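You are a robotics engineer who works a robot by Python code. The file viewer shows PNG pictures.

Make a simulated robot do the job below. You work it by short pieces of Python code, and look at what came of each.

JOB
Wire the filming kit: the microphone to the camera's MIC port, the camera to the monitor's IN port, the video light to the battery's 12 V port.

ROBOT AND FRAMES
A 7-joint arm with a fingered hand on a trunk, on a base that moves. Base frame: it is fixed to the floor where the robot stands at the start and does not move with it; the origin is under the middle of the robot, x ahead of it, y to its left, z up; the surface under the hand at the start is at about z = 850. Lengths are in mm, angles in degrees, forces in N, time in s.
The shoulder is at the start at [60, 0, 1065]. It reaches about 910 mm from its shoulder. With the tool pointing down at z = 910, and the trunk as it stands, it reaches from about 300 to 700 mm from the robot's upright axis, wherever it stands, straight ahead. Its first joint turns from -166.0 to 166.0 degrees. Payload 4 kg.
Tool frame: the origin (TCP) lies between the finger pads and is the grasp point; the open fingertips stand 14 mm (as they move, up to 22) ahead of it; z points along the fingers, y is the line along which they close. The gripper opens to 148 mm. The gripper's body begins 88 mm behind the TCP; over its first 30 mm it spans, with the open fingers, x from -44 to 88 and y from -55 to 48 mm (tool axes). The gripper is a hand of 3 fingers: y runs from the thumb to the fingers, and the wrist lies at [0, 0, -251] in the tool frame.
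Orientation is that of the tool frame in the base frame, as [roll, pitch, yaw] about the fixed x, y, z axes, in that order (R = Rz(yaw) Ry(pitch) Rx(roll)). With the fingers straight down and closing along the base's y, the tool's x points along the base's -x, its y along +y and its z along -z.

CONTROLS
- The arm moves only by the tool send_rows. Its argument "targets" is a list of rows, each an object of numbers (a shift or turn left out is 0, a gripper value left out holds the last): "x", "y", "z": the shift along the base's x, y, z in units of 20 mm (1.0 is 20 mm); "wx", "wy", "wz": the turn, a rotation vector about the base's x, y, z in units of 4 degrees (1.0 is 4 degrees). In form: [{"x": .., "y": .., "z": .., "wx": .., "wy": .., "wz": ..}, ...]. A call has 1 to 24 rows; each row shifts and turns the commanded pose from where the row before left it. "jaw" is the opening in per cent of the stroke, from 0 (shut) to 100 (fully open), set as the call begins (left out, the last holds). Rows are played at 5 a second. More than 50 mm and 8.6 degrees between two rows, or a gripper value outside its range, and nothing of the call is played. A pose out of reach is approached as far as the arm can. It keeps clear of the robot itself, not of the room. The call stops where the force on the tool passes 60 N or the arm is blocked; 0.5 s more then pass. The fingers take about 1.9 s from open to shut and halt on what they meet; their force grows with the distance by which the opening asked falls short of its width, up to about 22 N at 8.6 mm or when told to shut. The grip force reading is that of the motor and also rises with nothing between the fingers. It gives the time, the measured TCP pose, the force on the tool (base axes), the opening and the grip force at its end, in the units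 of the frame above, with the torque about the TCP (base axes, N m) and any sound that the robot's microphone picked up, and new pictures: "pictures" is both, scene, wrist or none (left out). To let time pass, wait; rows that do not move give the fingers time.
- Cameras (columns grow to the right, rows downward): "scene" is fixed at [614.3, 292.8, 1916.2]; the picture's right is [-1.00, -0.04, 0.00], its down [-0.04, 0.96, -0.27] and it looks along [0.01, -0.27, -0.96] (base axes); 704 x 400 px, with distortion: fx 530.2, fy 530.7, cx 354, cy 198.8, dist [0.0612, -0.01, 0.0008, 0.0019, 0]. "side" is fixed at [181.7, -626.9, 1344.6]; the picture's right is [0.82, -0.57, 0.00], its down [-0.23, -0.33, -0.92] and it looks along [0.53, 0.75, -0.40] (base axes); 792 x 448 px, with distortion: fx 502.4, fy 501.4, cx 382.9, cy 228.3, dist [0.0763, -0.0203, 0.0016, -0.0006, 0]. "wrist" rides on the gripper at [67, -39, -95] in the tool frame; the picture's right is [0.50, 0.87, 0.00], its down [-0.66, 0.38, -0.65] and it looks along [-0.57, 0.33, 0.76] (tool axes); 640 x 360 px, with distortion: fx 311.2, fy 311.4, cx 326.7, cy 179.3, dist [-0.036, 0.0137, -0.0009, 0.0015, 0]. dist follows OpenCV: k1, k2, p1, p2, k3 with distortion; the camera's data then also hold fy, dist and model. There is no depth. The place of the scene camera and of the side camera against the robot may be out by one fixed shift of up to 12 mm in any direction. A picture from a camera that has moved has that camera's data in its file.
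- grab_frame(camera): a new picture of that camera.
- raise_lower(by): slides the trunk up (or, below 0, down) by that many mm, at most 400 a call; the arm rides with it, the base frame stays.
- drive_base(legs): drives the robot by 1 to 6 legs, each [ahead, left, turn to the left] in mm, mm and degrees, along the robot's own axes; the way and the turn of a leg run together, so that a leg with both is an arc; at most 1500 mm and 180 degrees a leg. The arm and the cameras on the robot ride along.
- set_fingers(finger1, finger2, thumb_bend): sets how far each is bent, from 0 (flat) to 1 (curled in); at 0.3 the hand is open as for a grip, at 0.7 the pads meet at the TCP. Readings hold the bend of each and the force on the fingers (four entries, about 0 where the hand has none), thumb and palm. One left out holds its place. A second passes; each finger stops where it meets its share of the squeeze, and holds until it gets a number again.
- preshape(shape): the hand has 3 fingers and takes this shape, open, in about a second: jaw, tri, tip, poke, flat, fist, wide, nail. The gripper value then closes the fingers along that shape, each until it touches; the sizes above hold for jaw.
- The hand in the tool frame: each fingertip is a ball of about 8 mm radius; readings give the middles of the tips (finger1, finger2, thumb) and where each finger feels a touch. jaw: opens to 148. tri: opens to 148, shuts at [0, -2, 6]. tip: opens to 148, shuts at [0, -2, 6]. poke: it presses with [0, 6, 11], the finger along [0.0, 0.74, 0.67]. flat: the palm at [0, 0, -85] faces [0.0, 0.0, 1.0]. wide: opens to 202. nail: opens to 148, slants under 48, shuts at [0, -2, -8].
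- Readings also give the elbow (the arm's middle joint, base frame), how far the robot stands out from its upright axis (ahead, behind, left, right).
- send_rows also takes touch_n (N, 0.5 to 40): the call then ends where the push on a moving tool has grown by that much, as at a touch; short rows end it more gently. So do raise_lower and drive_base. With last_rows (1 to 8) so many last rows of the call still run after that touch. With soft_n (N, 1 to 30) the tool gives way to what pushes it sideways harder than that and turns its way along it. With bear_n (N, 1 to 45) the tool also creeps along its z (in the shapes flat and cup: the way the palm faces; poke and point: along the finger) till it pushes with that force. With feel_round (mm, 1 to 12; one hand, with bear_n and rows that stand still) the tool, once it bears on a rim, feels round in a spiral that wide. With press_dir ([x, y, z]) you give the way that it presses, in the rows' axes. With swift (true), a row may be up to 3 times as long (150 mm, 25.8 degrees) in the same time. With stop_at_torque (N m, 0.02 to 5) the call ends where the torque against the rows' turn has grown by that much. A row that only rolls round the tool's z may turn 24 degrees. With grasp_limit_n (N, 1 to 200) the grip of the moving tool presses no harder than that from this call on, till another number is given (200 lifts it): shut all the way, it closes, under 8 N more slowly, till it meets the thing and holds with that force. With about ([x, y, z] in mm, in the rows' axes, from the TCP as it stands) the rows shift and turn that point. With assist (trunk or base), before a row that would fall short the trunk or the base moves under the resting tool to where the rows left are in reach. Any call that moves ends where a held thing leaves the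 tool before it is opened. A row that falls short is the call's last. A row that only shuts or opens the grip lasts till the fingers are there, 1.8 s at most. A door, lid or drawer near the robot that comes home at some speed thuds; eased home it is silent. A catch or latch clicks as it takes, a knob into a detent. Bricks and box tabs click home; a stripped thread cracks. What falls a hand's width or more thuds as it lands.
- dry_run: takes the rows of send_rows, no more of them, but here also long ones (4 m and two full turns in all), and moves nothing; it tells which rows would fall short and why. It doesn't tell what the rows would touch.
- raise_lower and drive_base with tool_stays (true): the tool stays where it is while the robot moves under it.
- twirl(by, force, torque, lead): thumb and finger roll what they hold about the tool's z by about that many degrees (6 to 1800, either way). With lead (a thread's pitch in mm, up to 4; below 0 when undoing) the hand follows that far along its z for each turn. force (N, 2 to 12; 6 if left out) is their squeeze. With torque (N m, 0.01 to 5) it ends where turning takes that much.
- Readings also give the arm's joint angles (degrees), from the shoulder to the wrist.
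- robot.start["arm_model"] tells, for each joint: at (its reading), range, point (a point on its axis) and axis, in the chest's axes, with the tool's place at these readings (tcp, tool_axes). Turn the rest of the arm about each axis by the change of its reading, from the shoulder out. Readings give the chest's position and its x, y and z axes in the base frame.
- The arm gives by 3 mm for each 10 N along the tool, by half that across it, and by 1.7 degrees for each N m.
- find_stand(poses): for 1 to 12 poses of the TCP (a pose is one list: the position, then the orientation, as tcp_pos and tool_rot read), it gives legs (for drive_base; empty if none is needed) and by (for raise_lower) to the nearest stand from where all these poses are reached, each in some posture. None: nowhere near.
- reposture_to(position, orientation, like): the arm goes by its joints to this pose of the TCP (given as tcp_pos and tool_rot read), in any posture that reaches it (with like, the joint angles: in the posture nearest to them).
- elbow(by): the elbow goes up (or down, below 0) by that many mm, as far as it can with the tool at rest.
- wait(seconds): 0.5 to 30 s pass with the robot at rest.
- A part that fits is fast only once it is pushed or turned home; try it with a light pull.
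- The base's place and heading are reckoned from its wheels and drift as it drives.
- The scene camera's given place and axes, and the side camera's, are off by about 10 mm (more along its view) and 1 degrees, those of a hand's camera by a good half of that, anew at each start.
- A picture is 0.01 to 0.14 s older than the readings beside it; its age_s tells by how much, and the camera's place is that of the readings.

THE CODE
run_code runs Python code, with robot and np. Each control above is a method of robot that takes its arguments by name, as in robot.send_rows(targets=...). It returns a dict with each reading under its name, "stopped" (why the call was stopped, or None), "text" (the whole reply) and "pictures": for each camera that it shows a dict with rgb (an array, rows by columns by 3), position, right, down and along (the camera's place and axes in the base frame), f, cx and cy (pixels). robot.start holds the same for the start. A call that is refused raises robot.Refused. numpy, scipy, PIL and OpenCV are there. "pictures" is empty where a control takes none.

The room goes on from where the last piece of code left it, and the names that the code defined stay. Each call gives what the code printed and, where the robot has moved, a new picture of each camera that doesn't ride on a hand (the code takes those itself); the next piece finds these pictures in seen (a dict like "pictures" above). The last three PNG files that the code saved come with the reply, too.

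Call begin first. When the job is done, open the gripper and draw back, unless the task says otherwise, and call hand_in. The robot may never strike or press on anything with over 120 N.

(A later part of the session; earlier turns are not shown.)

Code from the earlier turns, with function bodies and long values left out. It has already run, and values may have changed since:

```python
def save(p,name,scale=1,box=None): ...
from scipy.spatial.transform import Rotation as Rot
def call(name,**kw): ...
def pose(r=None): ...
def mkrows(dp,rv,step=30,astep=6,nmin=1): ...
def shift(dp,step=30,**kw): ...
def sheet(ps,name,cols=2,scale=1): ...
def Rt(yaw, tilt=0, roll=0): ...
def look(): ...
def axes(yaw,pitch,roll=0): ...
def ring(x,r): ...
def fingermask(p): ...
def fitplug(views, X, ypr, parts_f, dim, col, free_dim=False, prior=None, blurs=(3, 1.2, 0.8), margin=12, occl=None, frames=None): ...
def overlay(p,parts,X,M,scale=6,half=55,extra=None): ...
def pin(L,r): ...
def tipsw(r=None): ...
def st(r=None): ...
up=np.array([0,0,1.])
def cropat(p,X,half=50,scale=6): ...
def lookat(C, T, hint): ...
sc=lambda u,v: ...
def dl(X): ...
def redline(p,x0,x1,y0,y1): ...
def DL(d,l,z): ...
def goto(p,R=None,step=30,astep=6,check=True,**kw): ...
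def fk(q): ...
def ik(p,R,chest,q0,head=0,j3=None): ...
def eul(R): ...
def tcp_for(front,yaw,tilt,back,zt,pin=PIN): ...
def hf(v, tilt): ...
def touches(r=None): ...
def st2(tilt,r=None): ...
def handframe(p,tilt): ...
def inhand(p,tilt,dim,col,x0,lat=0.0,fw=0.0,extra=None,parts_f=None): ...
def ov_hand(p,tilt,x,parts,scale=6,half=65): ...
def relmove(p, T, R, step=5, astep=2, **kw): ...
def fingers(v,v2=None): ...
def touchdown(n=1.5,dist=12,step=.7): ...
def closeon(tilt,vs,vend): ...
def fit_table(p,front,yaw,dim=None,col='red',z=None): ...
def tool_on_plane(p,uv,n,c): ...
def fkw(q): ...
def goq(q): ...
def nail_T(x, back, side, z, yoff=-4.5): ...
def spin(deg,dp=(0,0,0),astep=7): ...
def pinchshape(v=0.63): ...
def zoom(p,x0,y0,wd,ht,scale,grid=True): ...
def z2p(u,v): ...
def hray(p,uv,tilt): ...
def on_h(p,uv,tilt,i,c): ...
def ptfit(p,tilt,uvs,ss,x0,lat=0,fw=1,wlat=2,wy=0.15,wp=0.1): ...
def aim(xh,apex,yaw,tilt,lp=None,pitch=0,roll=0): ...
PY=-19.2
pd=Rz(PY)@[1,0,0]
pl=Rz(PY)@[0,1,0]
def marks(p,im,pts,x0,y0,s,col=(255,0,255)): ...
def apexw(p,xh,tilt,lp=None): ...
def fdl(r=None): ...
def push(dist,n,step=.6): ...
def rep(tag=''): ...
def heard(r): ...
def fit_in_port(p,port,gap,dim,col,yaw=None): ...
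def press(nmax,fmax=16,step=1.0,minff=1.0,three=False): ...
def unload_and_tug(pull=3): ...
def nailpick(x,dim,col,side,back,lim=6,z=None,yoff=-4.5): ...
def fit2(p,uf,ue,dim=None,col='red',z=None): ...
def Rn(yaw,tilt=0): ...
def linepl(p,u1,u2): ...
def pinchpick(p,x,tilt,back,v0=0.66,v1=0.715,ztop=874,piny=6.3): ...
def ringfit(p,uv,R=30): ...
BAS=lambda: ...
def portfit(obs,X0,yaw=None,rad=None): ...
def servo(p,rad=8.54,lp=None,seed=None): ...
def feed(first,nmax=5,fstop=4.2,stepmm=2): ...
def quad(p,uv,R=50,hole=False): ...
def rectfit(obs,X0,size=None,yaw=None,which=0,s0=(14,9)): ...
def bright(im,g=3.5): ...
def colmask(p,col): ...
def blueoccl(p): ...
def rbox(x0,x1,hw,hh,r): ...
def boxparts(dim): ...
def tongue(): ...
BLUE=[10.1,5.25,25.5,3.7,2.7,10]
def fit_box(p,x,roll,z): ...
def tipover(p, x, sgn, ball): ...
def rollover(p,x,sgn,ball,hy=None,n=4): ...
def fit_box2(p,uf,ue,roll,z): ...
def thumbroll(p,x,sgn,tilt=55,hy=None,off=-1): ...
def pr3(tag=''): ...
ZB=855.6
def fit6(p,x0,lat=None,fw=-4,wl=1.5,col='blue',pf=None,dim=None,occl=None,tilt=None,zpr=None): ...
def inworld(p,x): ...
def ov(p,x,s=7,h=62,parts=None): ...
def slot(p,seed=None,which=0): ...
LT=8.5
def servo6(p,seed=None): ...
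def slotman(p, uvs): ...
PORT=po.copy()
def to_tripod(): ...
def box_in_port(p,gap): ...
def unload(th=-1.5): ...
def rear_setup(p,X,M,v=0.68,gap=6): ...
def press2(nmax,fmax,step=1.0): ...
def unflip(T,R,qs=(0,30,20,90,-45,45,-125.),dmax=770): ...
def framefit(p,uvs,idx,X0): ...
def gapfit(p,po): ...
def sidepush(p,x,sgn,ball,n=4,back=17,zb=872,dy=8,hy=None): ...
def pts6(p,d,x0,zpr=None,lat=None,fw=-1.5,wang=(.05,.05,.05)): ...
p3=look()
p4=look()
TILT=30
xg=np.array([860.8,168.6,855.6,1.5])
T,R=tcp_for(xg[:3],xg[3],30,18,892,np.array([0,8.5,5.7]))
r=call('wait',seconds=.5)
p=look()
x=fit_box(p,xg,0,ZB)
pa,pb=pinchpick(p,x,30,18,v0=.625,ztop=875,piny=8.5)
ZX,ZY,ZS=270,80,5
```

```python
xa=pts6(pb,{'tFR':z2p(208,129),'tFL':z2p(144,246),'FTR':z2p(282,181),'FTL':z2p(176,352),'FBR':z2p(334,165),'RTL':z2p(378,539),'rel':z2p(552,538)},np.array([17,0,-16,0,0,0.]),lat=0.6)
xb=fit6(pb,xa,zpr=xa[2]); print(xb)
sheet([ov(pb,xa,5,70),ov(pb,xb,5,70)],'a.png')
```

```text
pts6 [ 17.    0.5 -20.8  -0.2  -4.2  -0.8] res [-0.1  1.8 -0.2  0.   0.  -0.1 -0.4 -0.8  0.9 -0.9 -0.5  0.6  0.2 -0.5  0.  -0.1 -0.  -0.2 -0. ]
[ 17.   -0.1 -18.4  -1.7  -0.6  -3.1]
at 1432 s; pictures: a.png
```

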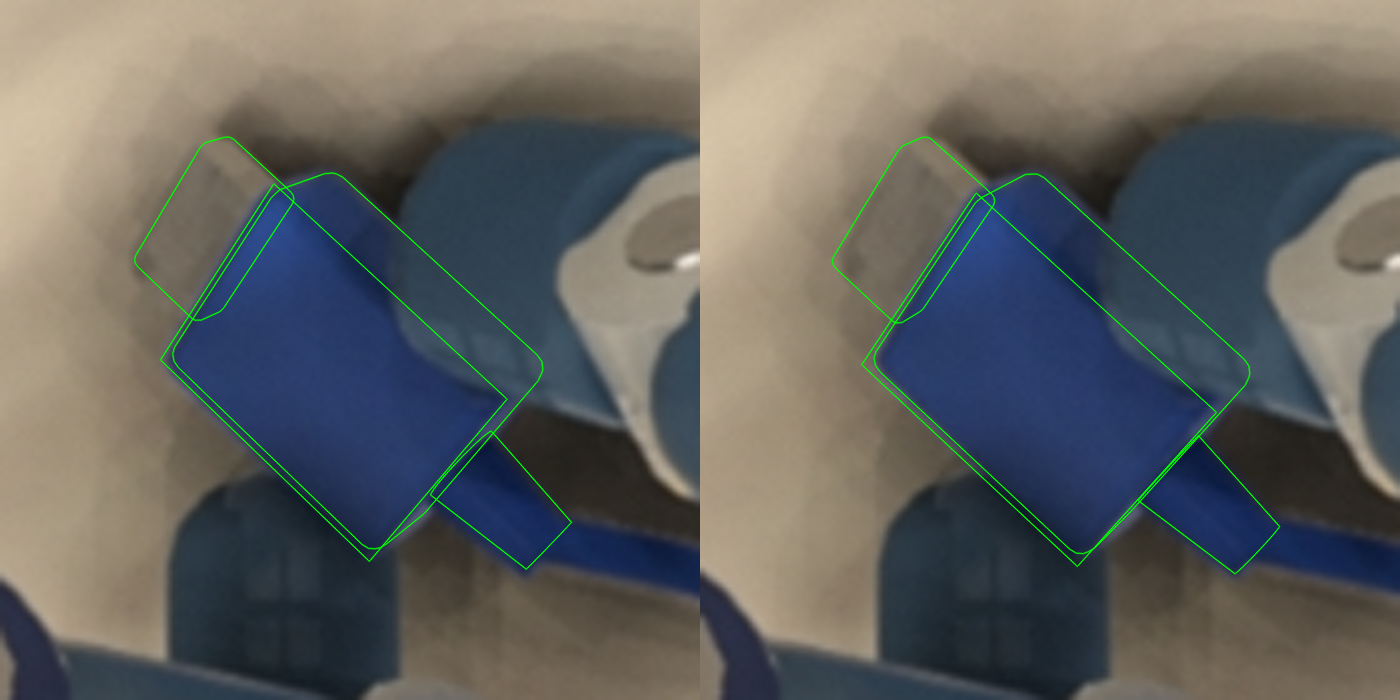

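```python
xh=fit6(pb,xb,zpr=-16.8,lat=0.5,wl=3); print(xh)
print(PORT,dl(PORT))
T,R=aim(xh,PORT-24*pd,PY,TILT,lp=LT,roll=0); print(T,dl(T),dl(pose()[0]))
r=goto(pose()[0]+[0,0,15],step=3)
r=goto(T,R,step=4,astep=1.5); p=rep(); st2(30)
save(p,'a.png',2); print(r['joint angles'])
```

```text
[ 16.7  -0.6 -17.2  -1.1  -1.2  -6.2]
[917.6 107.8 900.6] [829.  408.  900.6]
[870.9 124.4 917.4] [779.4 408.  917.4] [741.3 443.2 883.7]
 tcp [-50.    0.9  18.9] F [ 0.1 -0.1 -0.5] ff [4.1, 4.1] tips [ -1.6 -15.2 -13. ] [ -3.   17.2 -12.7]
z 919.0 F [0.04, -0.17, -0.48] ff [4.1, 4.1] tips [ -1.6 -15.2 -13. ] [ -3.   17.2 -12.7] touch [ -1.7 -10.1 -12.8] [ -1.4  11.  -12.4] -  
[3.1, 52.7, 25.0, 64.9, -49.1, 45.1, -124.2]
at 1437 s; pictures: scene, side, a.png
```

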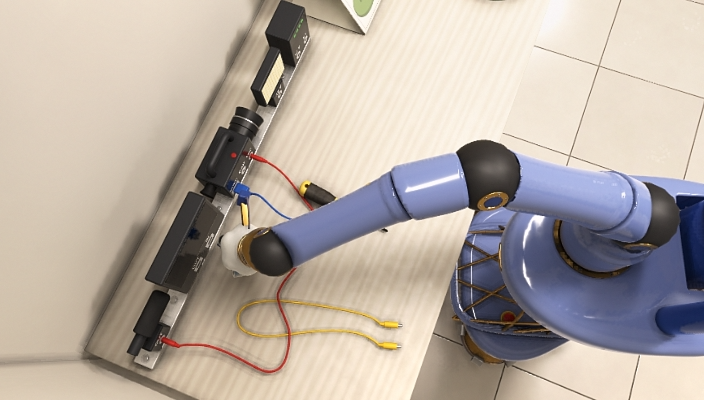

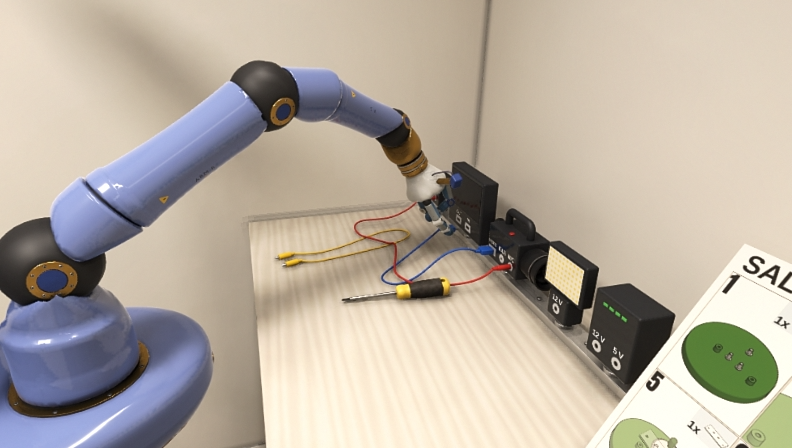

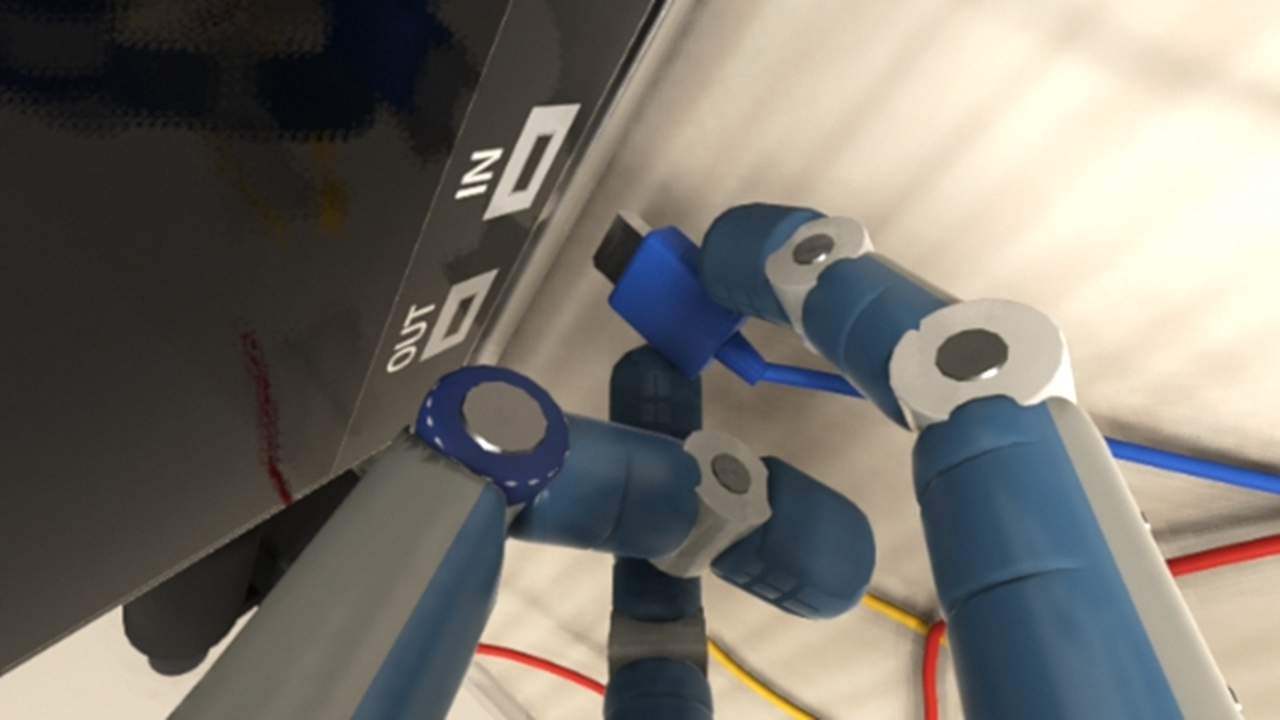

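```python
print('cam',dl(p['position']))
x1=fit6(p,xh,zpr=-16.8,lat=0.5,wl=3); print(x1)
xh=x1
po,A=servo6(p)
ZX,ZY,ZS=270,80,6
sheet([zoom(p,ZX,ZY,120,120,ZS),ov(p,xh,6,60)],'a.png')
```

```text
cam [ 766.5  341.8 1014.8]
[ 16.8  -0.2 -17.1  -0.4  -0.7 -10.3]
slot [918.3 108.5 900.  -18.7] 0.15 slot-tip [25.1  0.7 -3.3] plug ypr [-18.3   0.4 -10.1]
at 1437 s; pictures: a.png
```

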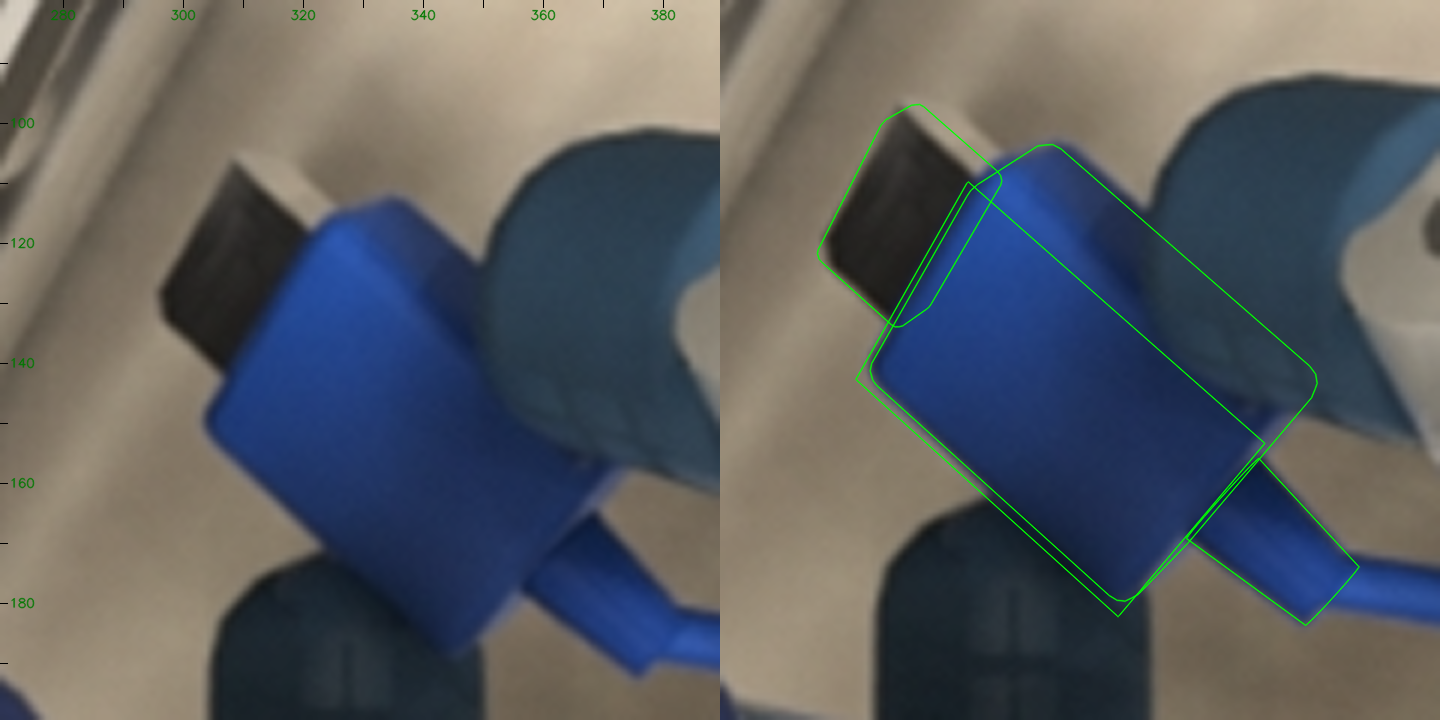

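```python
xa=pts6(p,{'tFR':z2p(235,163),'tFL':z2p(161,297),'FTR':z2p(318,222),'FTL':z2p(209,422),'FBR':z2p(400,200),'RTL':z2p(455,652),'rel':z2p(660,655)},np.array([17,0,-16,0,0,0.]),lat=0.5,zpr=-16.8)
xb=pts6(p,{'tFR':z2p(235,163),'tFL':z2p(161,297),'FTR':z2p(318,222),'FTL':z2p(209,422),'FBR':z2p(400,200),'RTL':z2p(455,652),'rel':z2p(660,655)},np.array([17,0,-16,0,0,0.]),lat=0.5,zpr=-16.8,wang=(.05,.05,1))
sheet([ov(p,xa,6,60),ov(p,xb,6,60)],'a.png')
```

```text
pts6 [ 16.8  -0.2 -18.6  -0.2  -4.5  -5.8] res [ 0.1  1.   0.9  0.   0.5  0.5 -0.8  0.  -0.3 -1.5 -1.3  1.   0.3 -0.6 -0.5 -1.  -0.  -0.2 -0.3]
pts6 [ 16.9   0.1 -18.9   0.8  -5.2  -0.8] res [ 0.6  0.9  0.3  0.8  1.5 -0.7 -1.5  0.4 -0.3 -0.9 -1.6  1.1  0.4 -1.  -0.6 -0.9  0.  -0.3 -0.8]
at 1437 s; pictures: a.png
```

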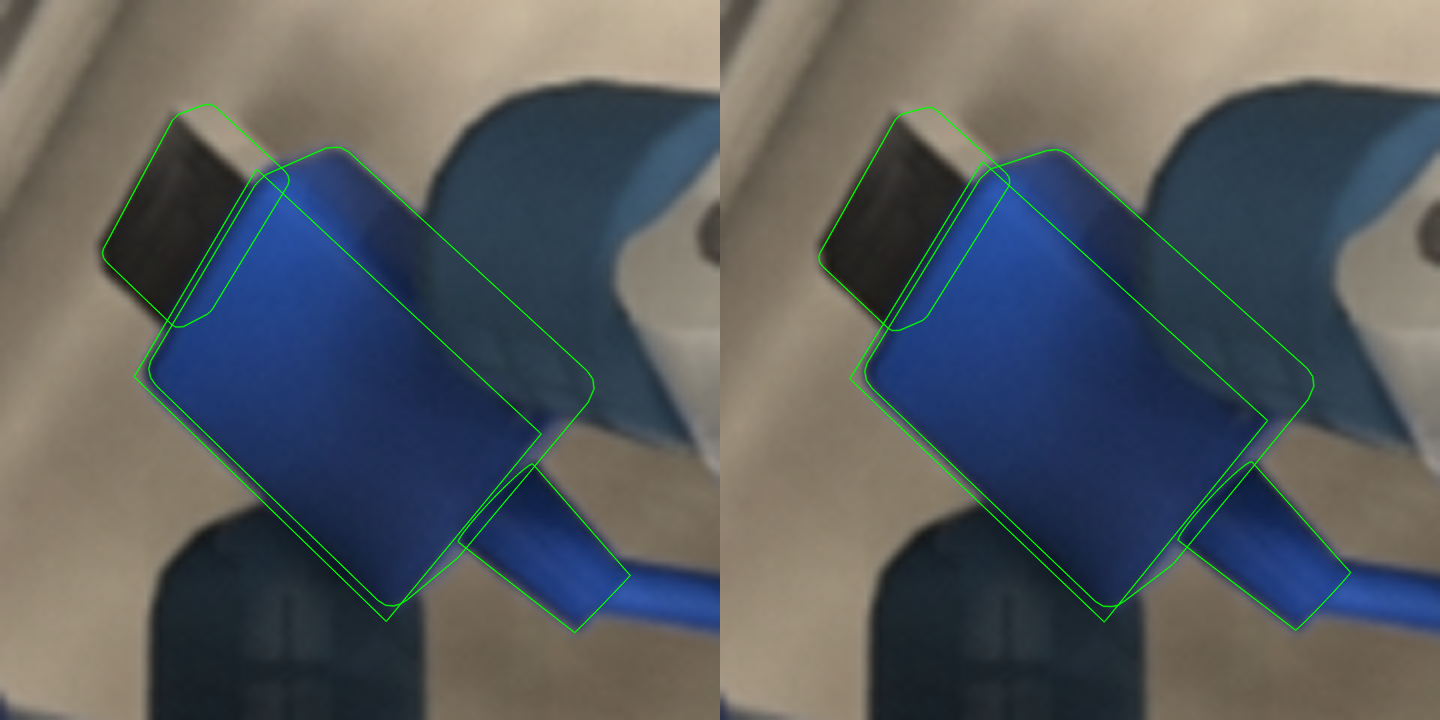

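```python
xh=np.array([16.8,0.0,-18.2,0.3,-3.3,-2.])
po,A=servo6(p)
PORT=INP=po.copy()
T,R=aim(xh,po-5*pd,PY,TILT,lp=LT,roll=-2)
r=relmove(p,T,R,step=2,astep=1); p=rep()
po,A=servo6(p)
ZX,ZY,ZS=255,70,8
save(zoom(p,ZX,ZY,130,110,ZS),'a.png')
```

```text
slot [918.3 108.5 900.  -18.7] 0.15 slot-tip [25.1  0.4 -1.7] plug ypr [-17.5  -2.2  -1.8]
 tcp [-31.6   0.3  15. ] F [0.4 0.  0. ] ff [4.2, 4.1] tips [ -1.6 -15.2 -13. ] [ -3.   17.2 -12.7]
slot [918.2 107.5 901.4 -19. ] 0.42 slot-tip [ 4.9 -0.1  2.5] plug ypr [-19.4  -0.3  -0.6]
at 1440 s; pictures: scene, side, a.png
```

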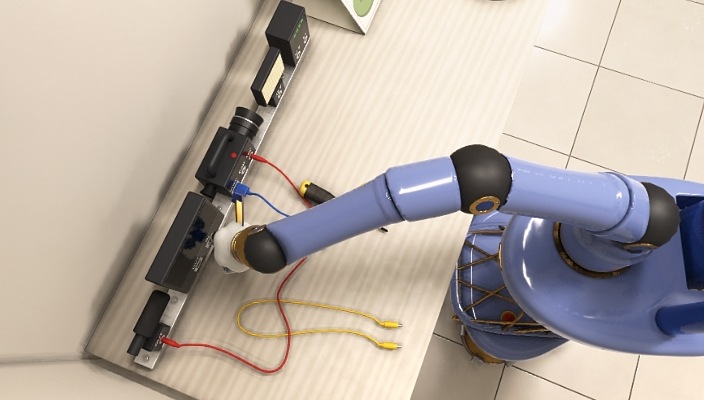

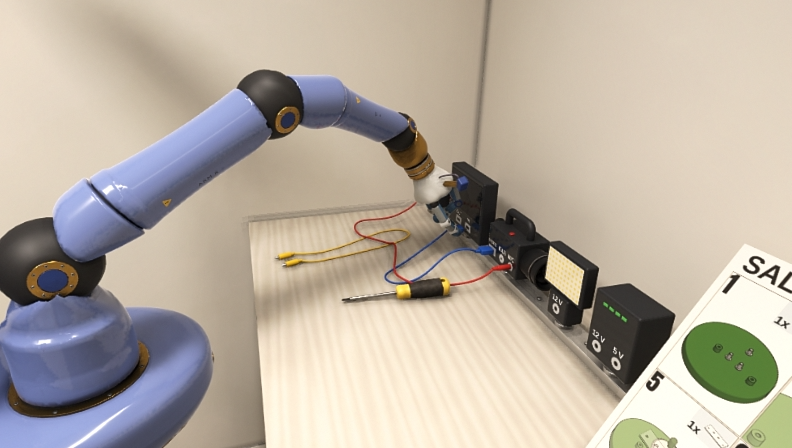

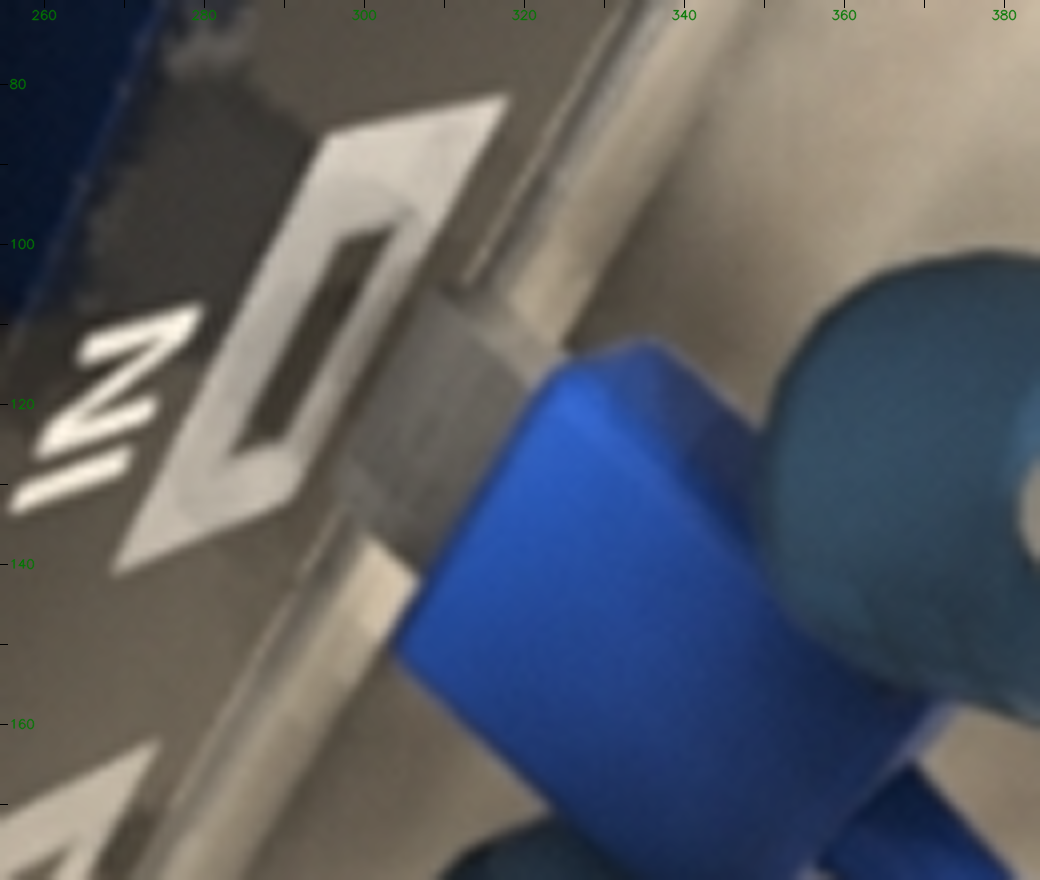

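```python
po,A=slotman(p,[z2p(327,133),z2p(511,93),z2p(295,497),z2p(108,579)])
d_=(po-A)@BAS()
r=shift(2.5*pd+d_[1]*pl+(d_[2]-0.5)*up,step=.8); p=rep()
po,A=servo6(p)
save(zoom(p,ZX,ZY,130,110,ZS),'a.png')
```

```text
slot [918.6 107.7 900.5 -18.4] [-0.   0.1  0.2 -0.1 -0.3  0.3  0.1 -0.3  0.4] slot-tip [5.1 0.3 1.6]
 tcp [-29.3   0.6  17.3] F [-0.3 -0.  -0. ] ff [4.1, 4.2] tips [ -1.6 -15.2 -13. ] [ -3.   17.2 -12.7]
Traceback (most recent call last):
  File "code199", line 4, in <module>
    po,A=servo6(p)
         ~~~~~~^^^
  File "code146", line 6, in servo6
    x,e=slot(p,seed); X,M,ang_=inworld(p,xh); A=X+LT*M[:,0]
        ~~~~^^^^^^^^
  File "code145", line 28, in slot
    c=quad(p,proj(p,PORT)[0] if seed is None else seed); x,e=rectfit([(p,c)],PORT,size=FR,yaw=PY); return x,e
  File "code120", line 11, in quad
    ct=max(cv2.findContours(q.astype(np.uint8),cv2.RETR_EXTERNAL,cv2.CHAIN_APPROX_NONE)[0],key=len)[:,0]
       ~~~^^^^^^^^^^^^^^^^^^^^^^^^^^^^^^^^^^^^^^^^^^^^^^^^^^^^^^^^^^^^^^^^^^^^^^^^^^^^^^^^^^^^^^^^^
ValueError: max() iterable argument is empty
at 1442 s; pictures: scene, side
```

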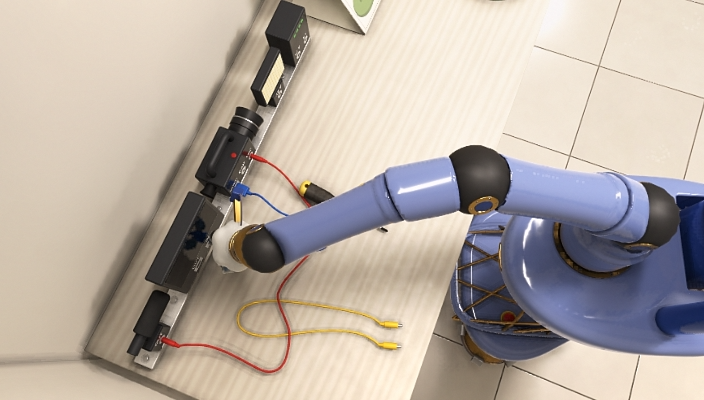

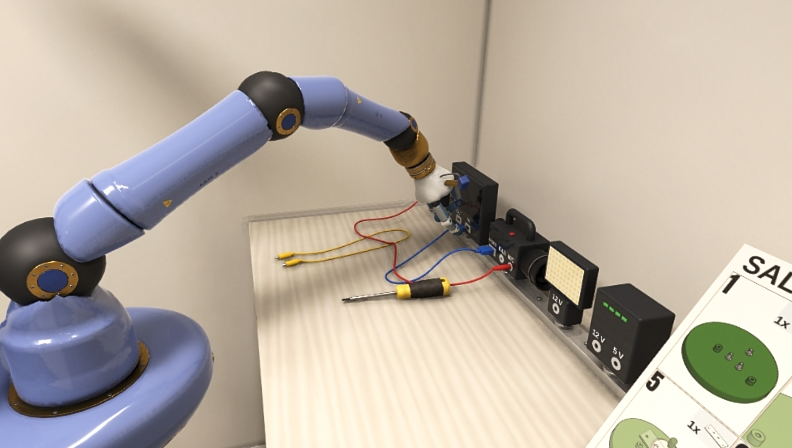

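```python
save(zoom(p,ZX,ZY,130,110,ZS),'a.png'); print(dl(p['position']))
```

```text
[ 783.1  341.5 1010.6]
at 1442 s; pictures: a.png
```

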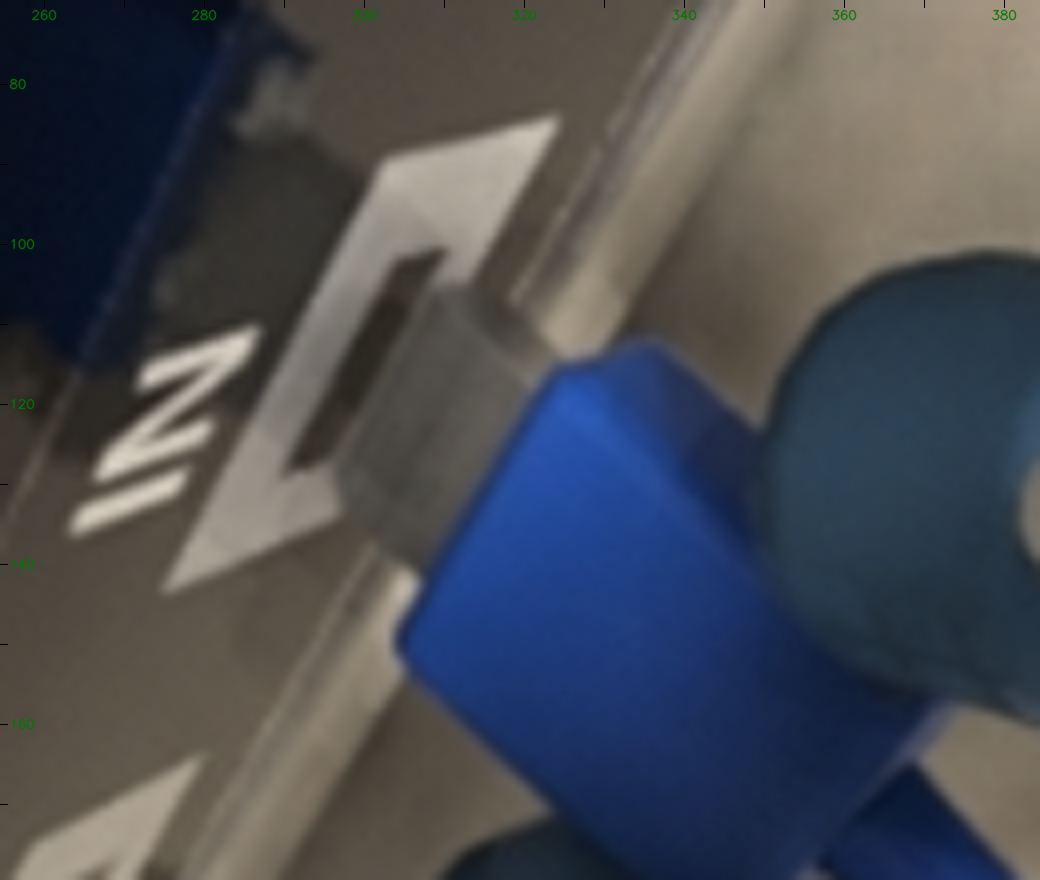

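```python
po=framefit(p,[z2p(382,160),z2p(562,115),z2p(160,596)],[0,1,3],PORT); X,M,an=inworld(p,xh); print((po-X-LT*M[:,0])@BAS(),an)
r=push(7,2.0,.4); heard(r); p=rep(); st2(30)
save(zoom(p,ZX,ZY,130,110,ZS),'a.png')
```

```text
frame [918.5 109.  900.3 -18.8] [ 0.2  0.   0.1  0.1 -0.3 -0.2  0.4]
[ 2.8  0.2 -0.1] [-19.4  -0.4  -0.5]
  stopped: stopped in row 14: the force on the tool changed by as much as was ask
 tcp [-24.6   1.1  18.4] F [-0.8  0.2  0.1] ff [4.6, 4.6] tips [ -1.6 -15.2 -13. ] [ -2.4  15.8 -13.8]
z 918.3 F [-0.74, 0.45, 0.11] ff [4.6, 4.6] tips [ -1.6 -15.2 -13. ] [ -2.4  15.8 -13.8] touch [ -3.6  -9.9 -13.7] [ -2.8  10.2 -13.2] -
at 1446 s; pictures: scene, side, a.png
```

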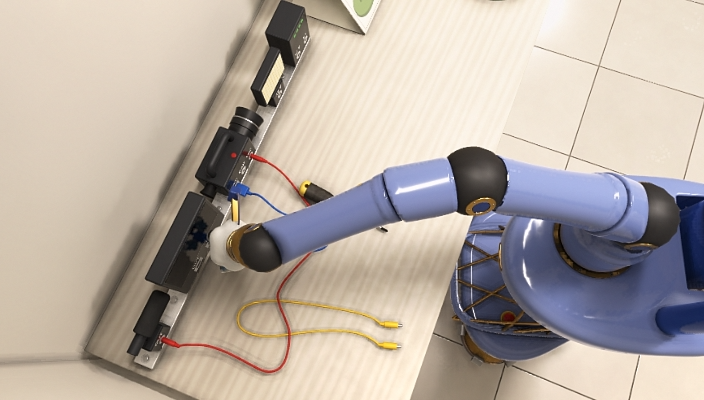

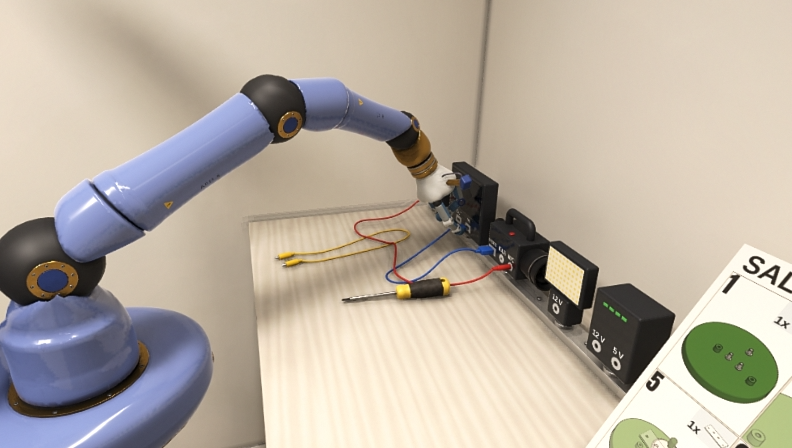

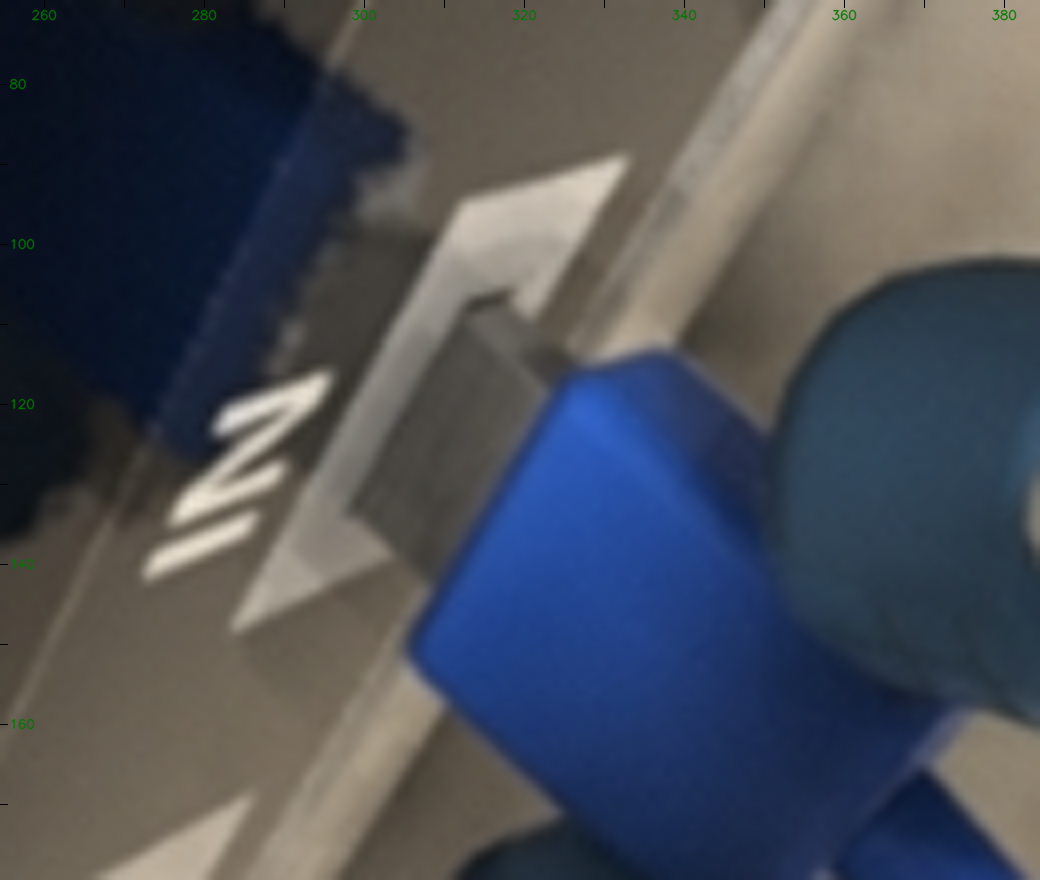

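```python
ZX,ZY,ZS=265,70,8
ims=press(8,fmax=4.3,step=.8)
p=rep(); st2(30)
sheet(ims,'b.png',4); save(zoom(p,ZX,ZY,130,110,ZS),'a.png')
```

```text
0 tcp [-24.    1.7  18.4] F [-2.1 -0.2  0.6] ff [4.8 4.5 0.1] tips [ -3.6 -15.6 -12.4] [ -2.4  15.8 -13.8] [-42.5   0.4  18.3]
1 tcp [-23.5   1.7  18.4] F [-3.   0.1  0.2] ff [4.8 4.8 0. ] tips [ -3.6 -15.6 -12.4] [ -4.   16.4 -13.1] [-42.5   0.4  18.3]
2 tcp [-23.9   2.3  16.8] F [-3.3 -0.3  0.4] ff [4.9 4.8 0. ] tips [ -3.6 -15.6 -12.4] [ -4.   16.4 -13.1] [-42.5   0.4  18.3]
3 tcp [-22.9   2.9  17.4] F [-3.6 -0.4  0.6] ff [5.1 4.8 0. ] tips [ -3.6 -15.6 -12.4] [ -4.   16.4 -13.1] [-42.5   0.4  18.3]
4 tcp [-22.6   2.8  17.3] F [-4.6 -0.3  0.4] ff [5.1 4.9 0.1] tips [ -3.5 -16.  -13.7] [ -4.   16.4 -13.1] [-42.5   0.4  18.3]
 tcp [-22.5   1.8  16.9] F [-4.3 -0.6  0.9] ff [5.3, 4.8] tips [ -3.5 -16.  -13.7] [ -4.   16.4 -13.1]
z 917.3 F [-4.27, 0.81, 0.93] ff [5.3, 4.8] tips [ -3.5 -16.  -13.7] [ -4.   16.4 -13.1] touch [ -4.4 -11.2 -13.4] [ -3.9   9.4 -13.8] -
at 1452 s; pictures: scene, side, b.png, a.png
```

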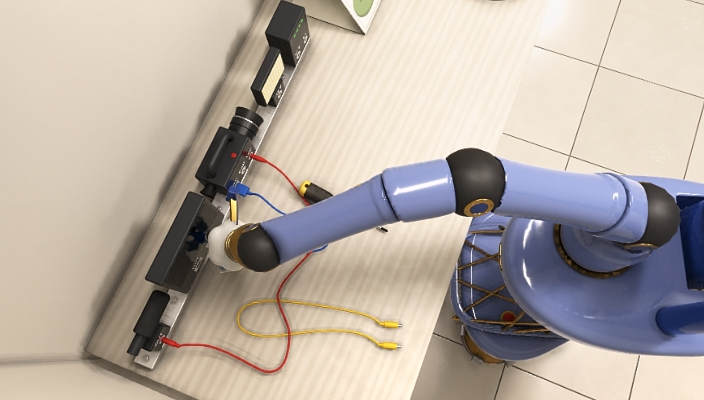

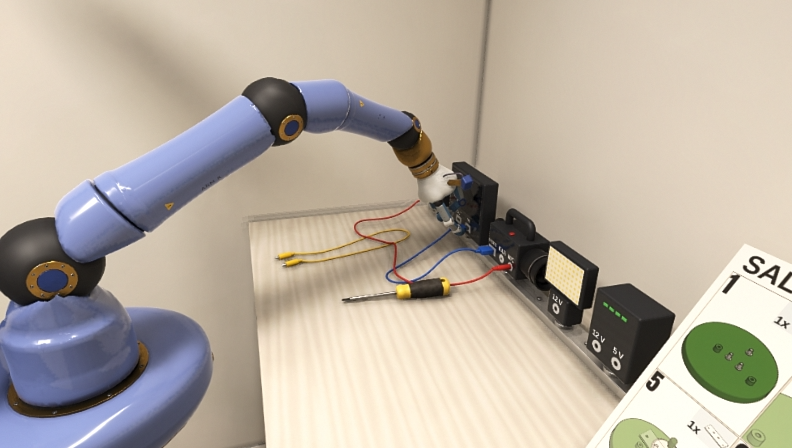

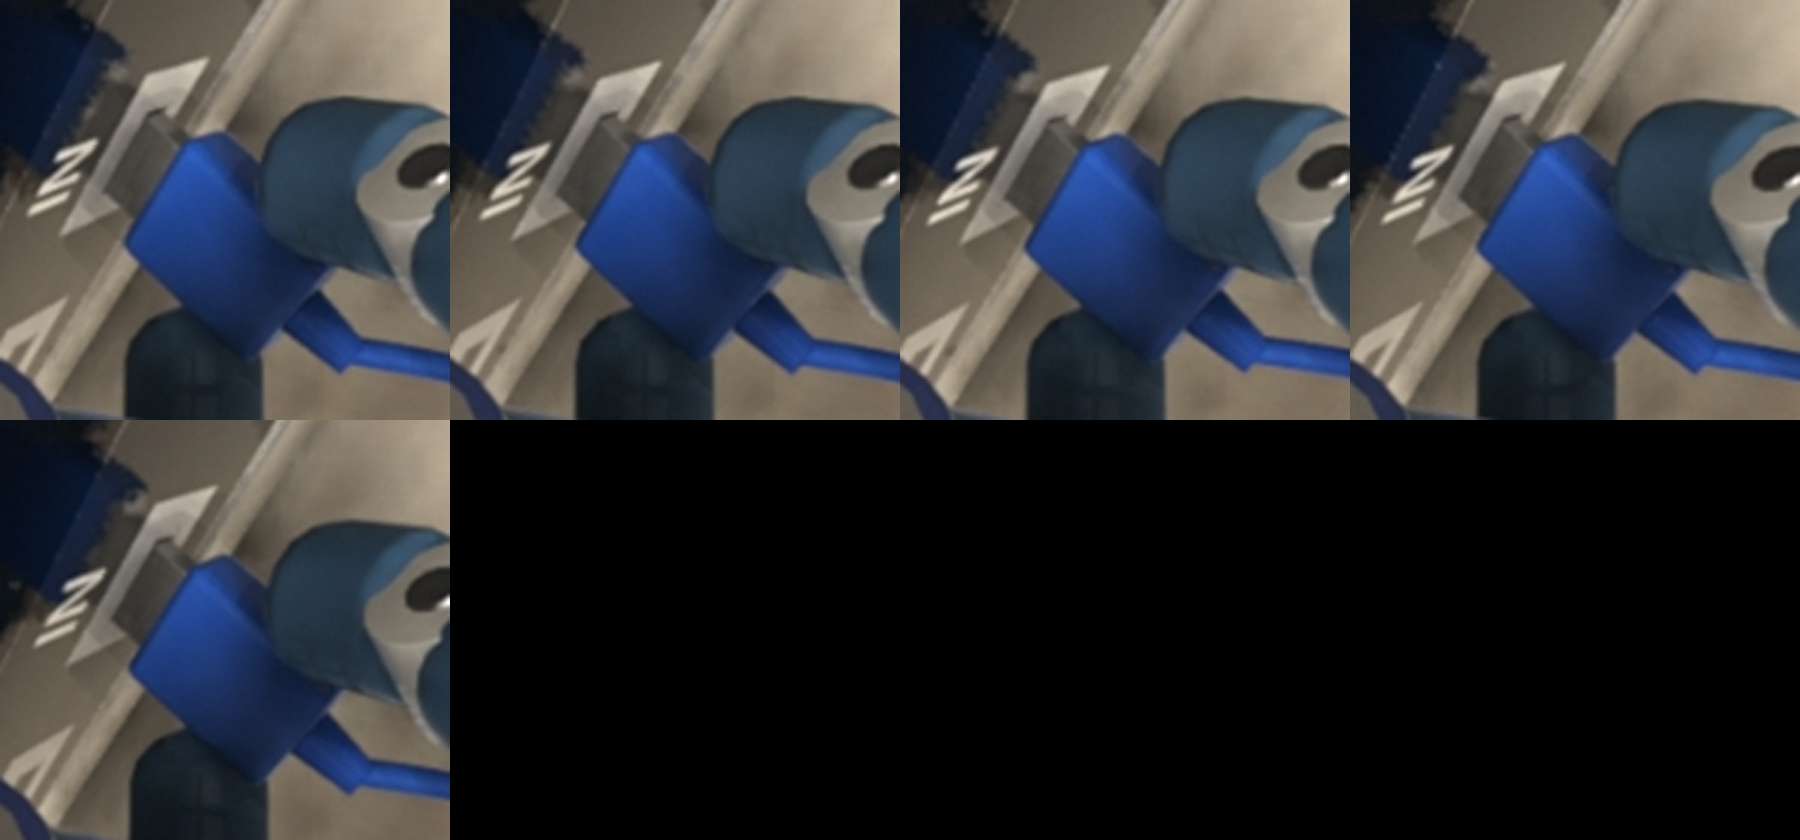

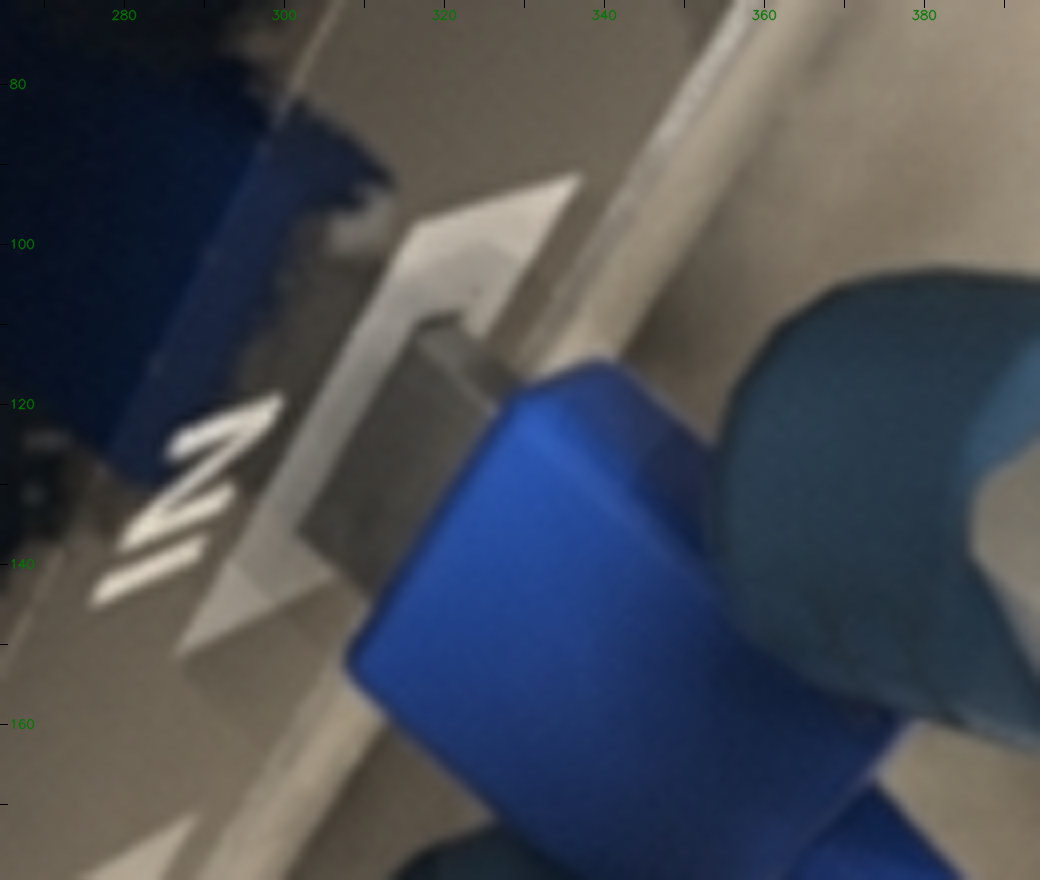

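```python
po=framefit(p,[z2p(417,224),z2p(583,173),z2p(173,661)],[0,1,3],PORT)
print('tcp rel',(p['tcpc']-po)@BAS(), Rot.from_matrix(p['Rc']@Rt(0,30).T).as_euler('ZYX',degrees=True))
x1=fit6(p,xh,zpr=-17.3,fw=-4,lat=-.9,wl=3); X,M,an=inworld(p,x1); print(x1,(X-po)@BAS(),(X+LT*M[:,0]-po)@BAS(),an)
save(ov(p,x1,8,62),'a.png')
```

```text
frame [918.  108.3 899.6 -18.8] [-0.1  0.2  0.4  0.1 -0.2 -0.3  0.4]
tcp rel [-22.2   1.1  17. ] [-19.7  -2.9   1.4]
[ 14.7  -1.  -17.   -0.8   0.2  -7. ] [-6.7  0.3  0.7] [1.8 0.1 1.2] [-20.6   3.1  -5.5]
at 1452 s; pictures: a.png
```

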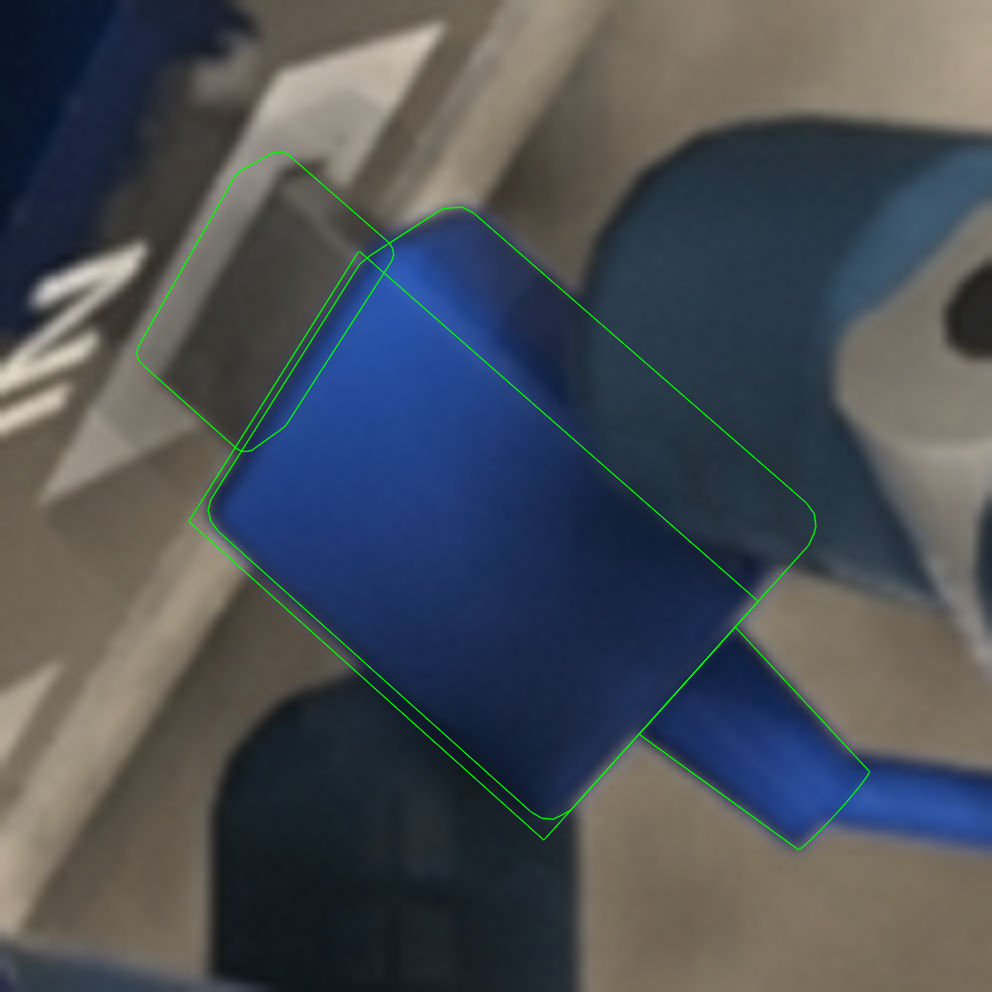

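```python
PORT=INP=np.array([918.3,108.3,900.0])
r=call('send_rows',targets=mkrows(-1.0*pl-0.8*pd+.5*up,[0,0,0],.4)+[{}]*3); pr3()
ims=press(5,fmax=5.3,step=.8)
p=rep(); st2(30)
save(zoom(p,ZX,ZY,130,110,ZS),'a.png')
```

```text
z 917.3 F [-3.7  0.2  0.7] ff [4.5 4.9 0. ] tips [ -3.5 -16.  -13.7] [ -5.3  15.5 -14.3] [-42.5   0.4  18.3] touch [ -3.5 -10.  -13.7] [ -3.2  11.  -13.5] None 
0 tcp [-22.4   2.2  17.3] F [-3.7  0.3  0.7] ff [4.4 4.9 0. ] tips [ -3.5 -16.  -13.7] [ -5.3  15.5 -14.3] [-42.5   0.4  18.3]
1 tcp [-22.    0.9  18.9] F [-4.6 -0.2  1. ] ff [5.  4.9 0. ] tips [ -3.5 -16.  -13.7] [ -5.3  15.5 -14.3] [-42.5   0.4  18.3]
2 tcp [-21.4   0.6  19. ] F [-5.   0.   0.6] ff [5.  5.2 0. ] tips [ -3.5 -16.  -13.7] [ -5.3  15.5 -14.3] [-42.5   0.4  18.3]
3 tcp [-21.4   0.6  19. ] F [-5.6 -0.1  0.8] ff [5.  5.1 0.1] tips [ -3.5 -16.  -13.7] [ -5.3  15.5 -14.3] [-42.5   0.4  18.3]
 tcp [-21.4  -0.   19.1] F [-5.7 -0.   0.8] ff [5.0, 5.1] tips [ -3.5 -16.  -13.7] [ -5.3  15.5 -14.3]
z 919.0 F [-5.35, 1.84, 0.8] ff [5.0, 5.1] tips [ -3.5 -16.  -13.7] [ -5.3  15.5 -14.3] touch [ -3.9 -10.2 -13.4] [ -5.2  11.1 -14.3] -
at 1459 s; pictures: scene, side, a.png
```

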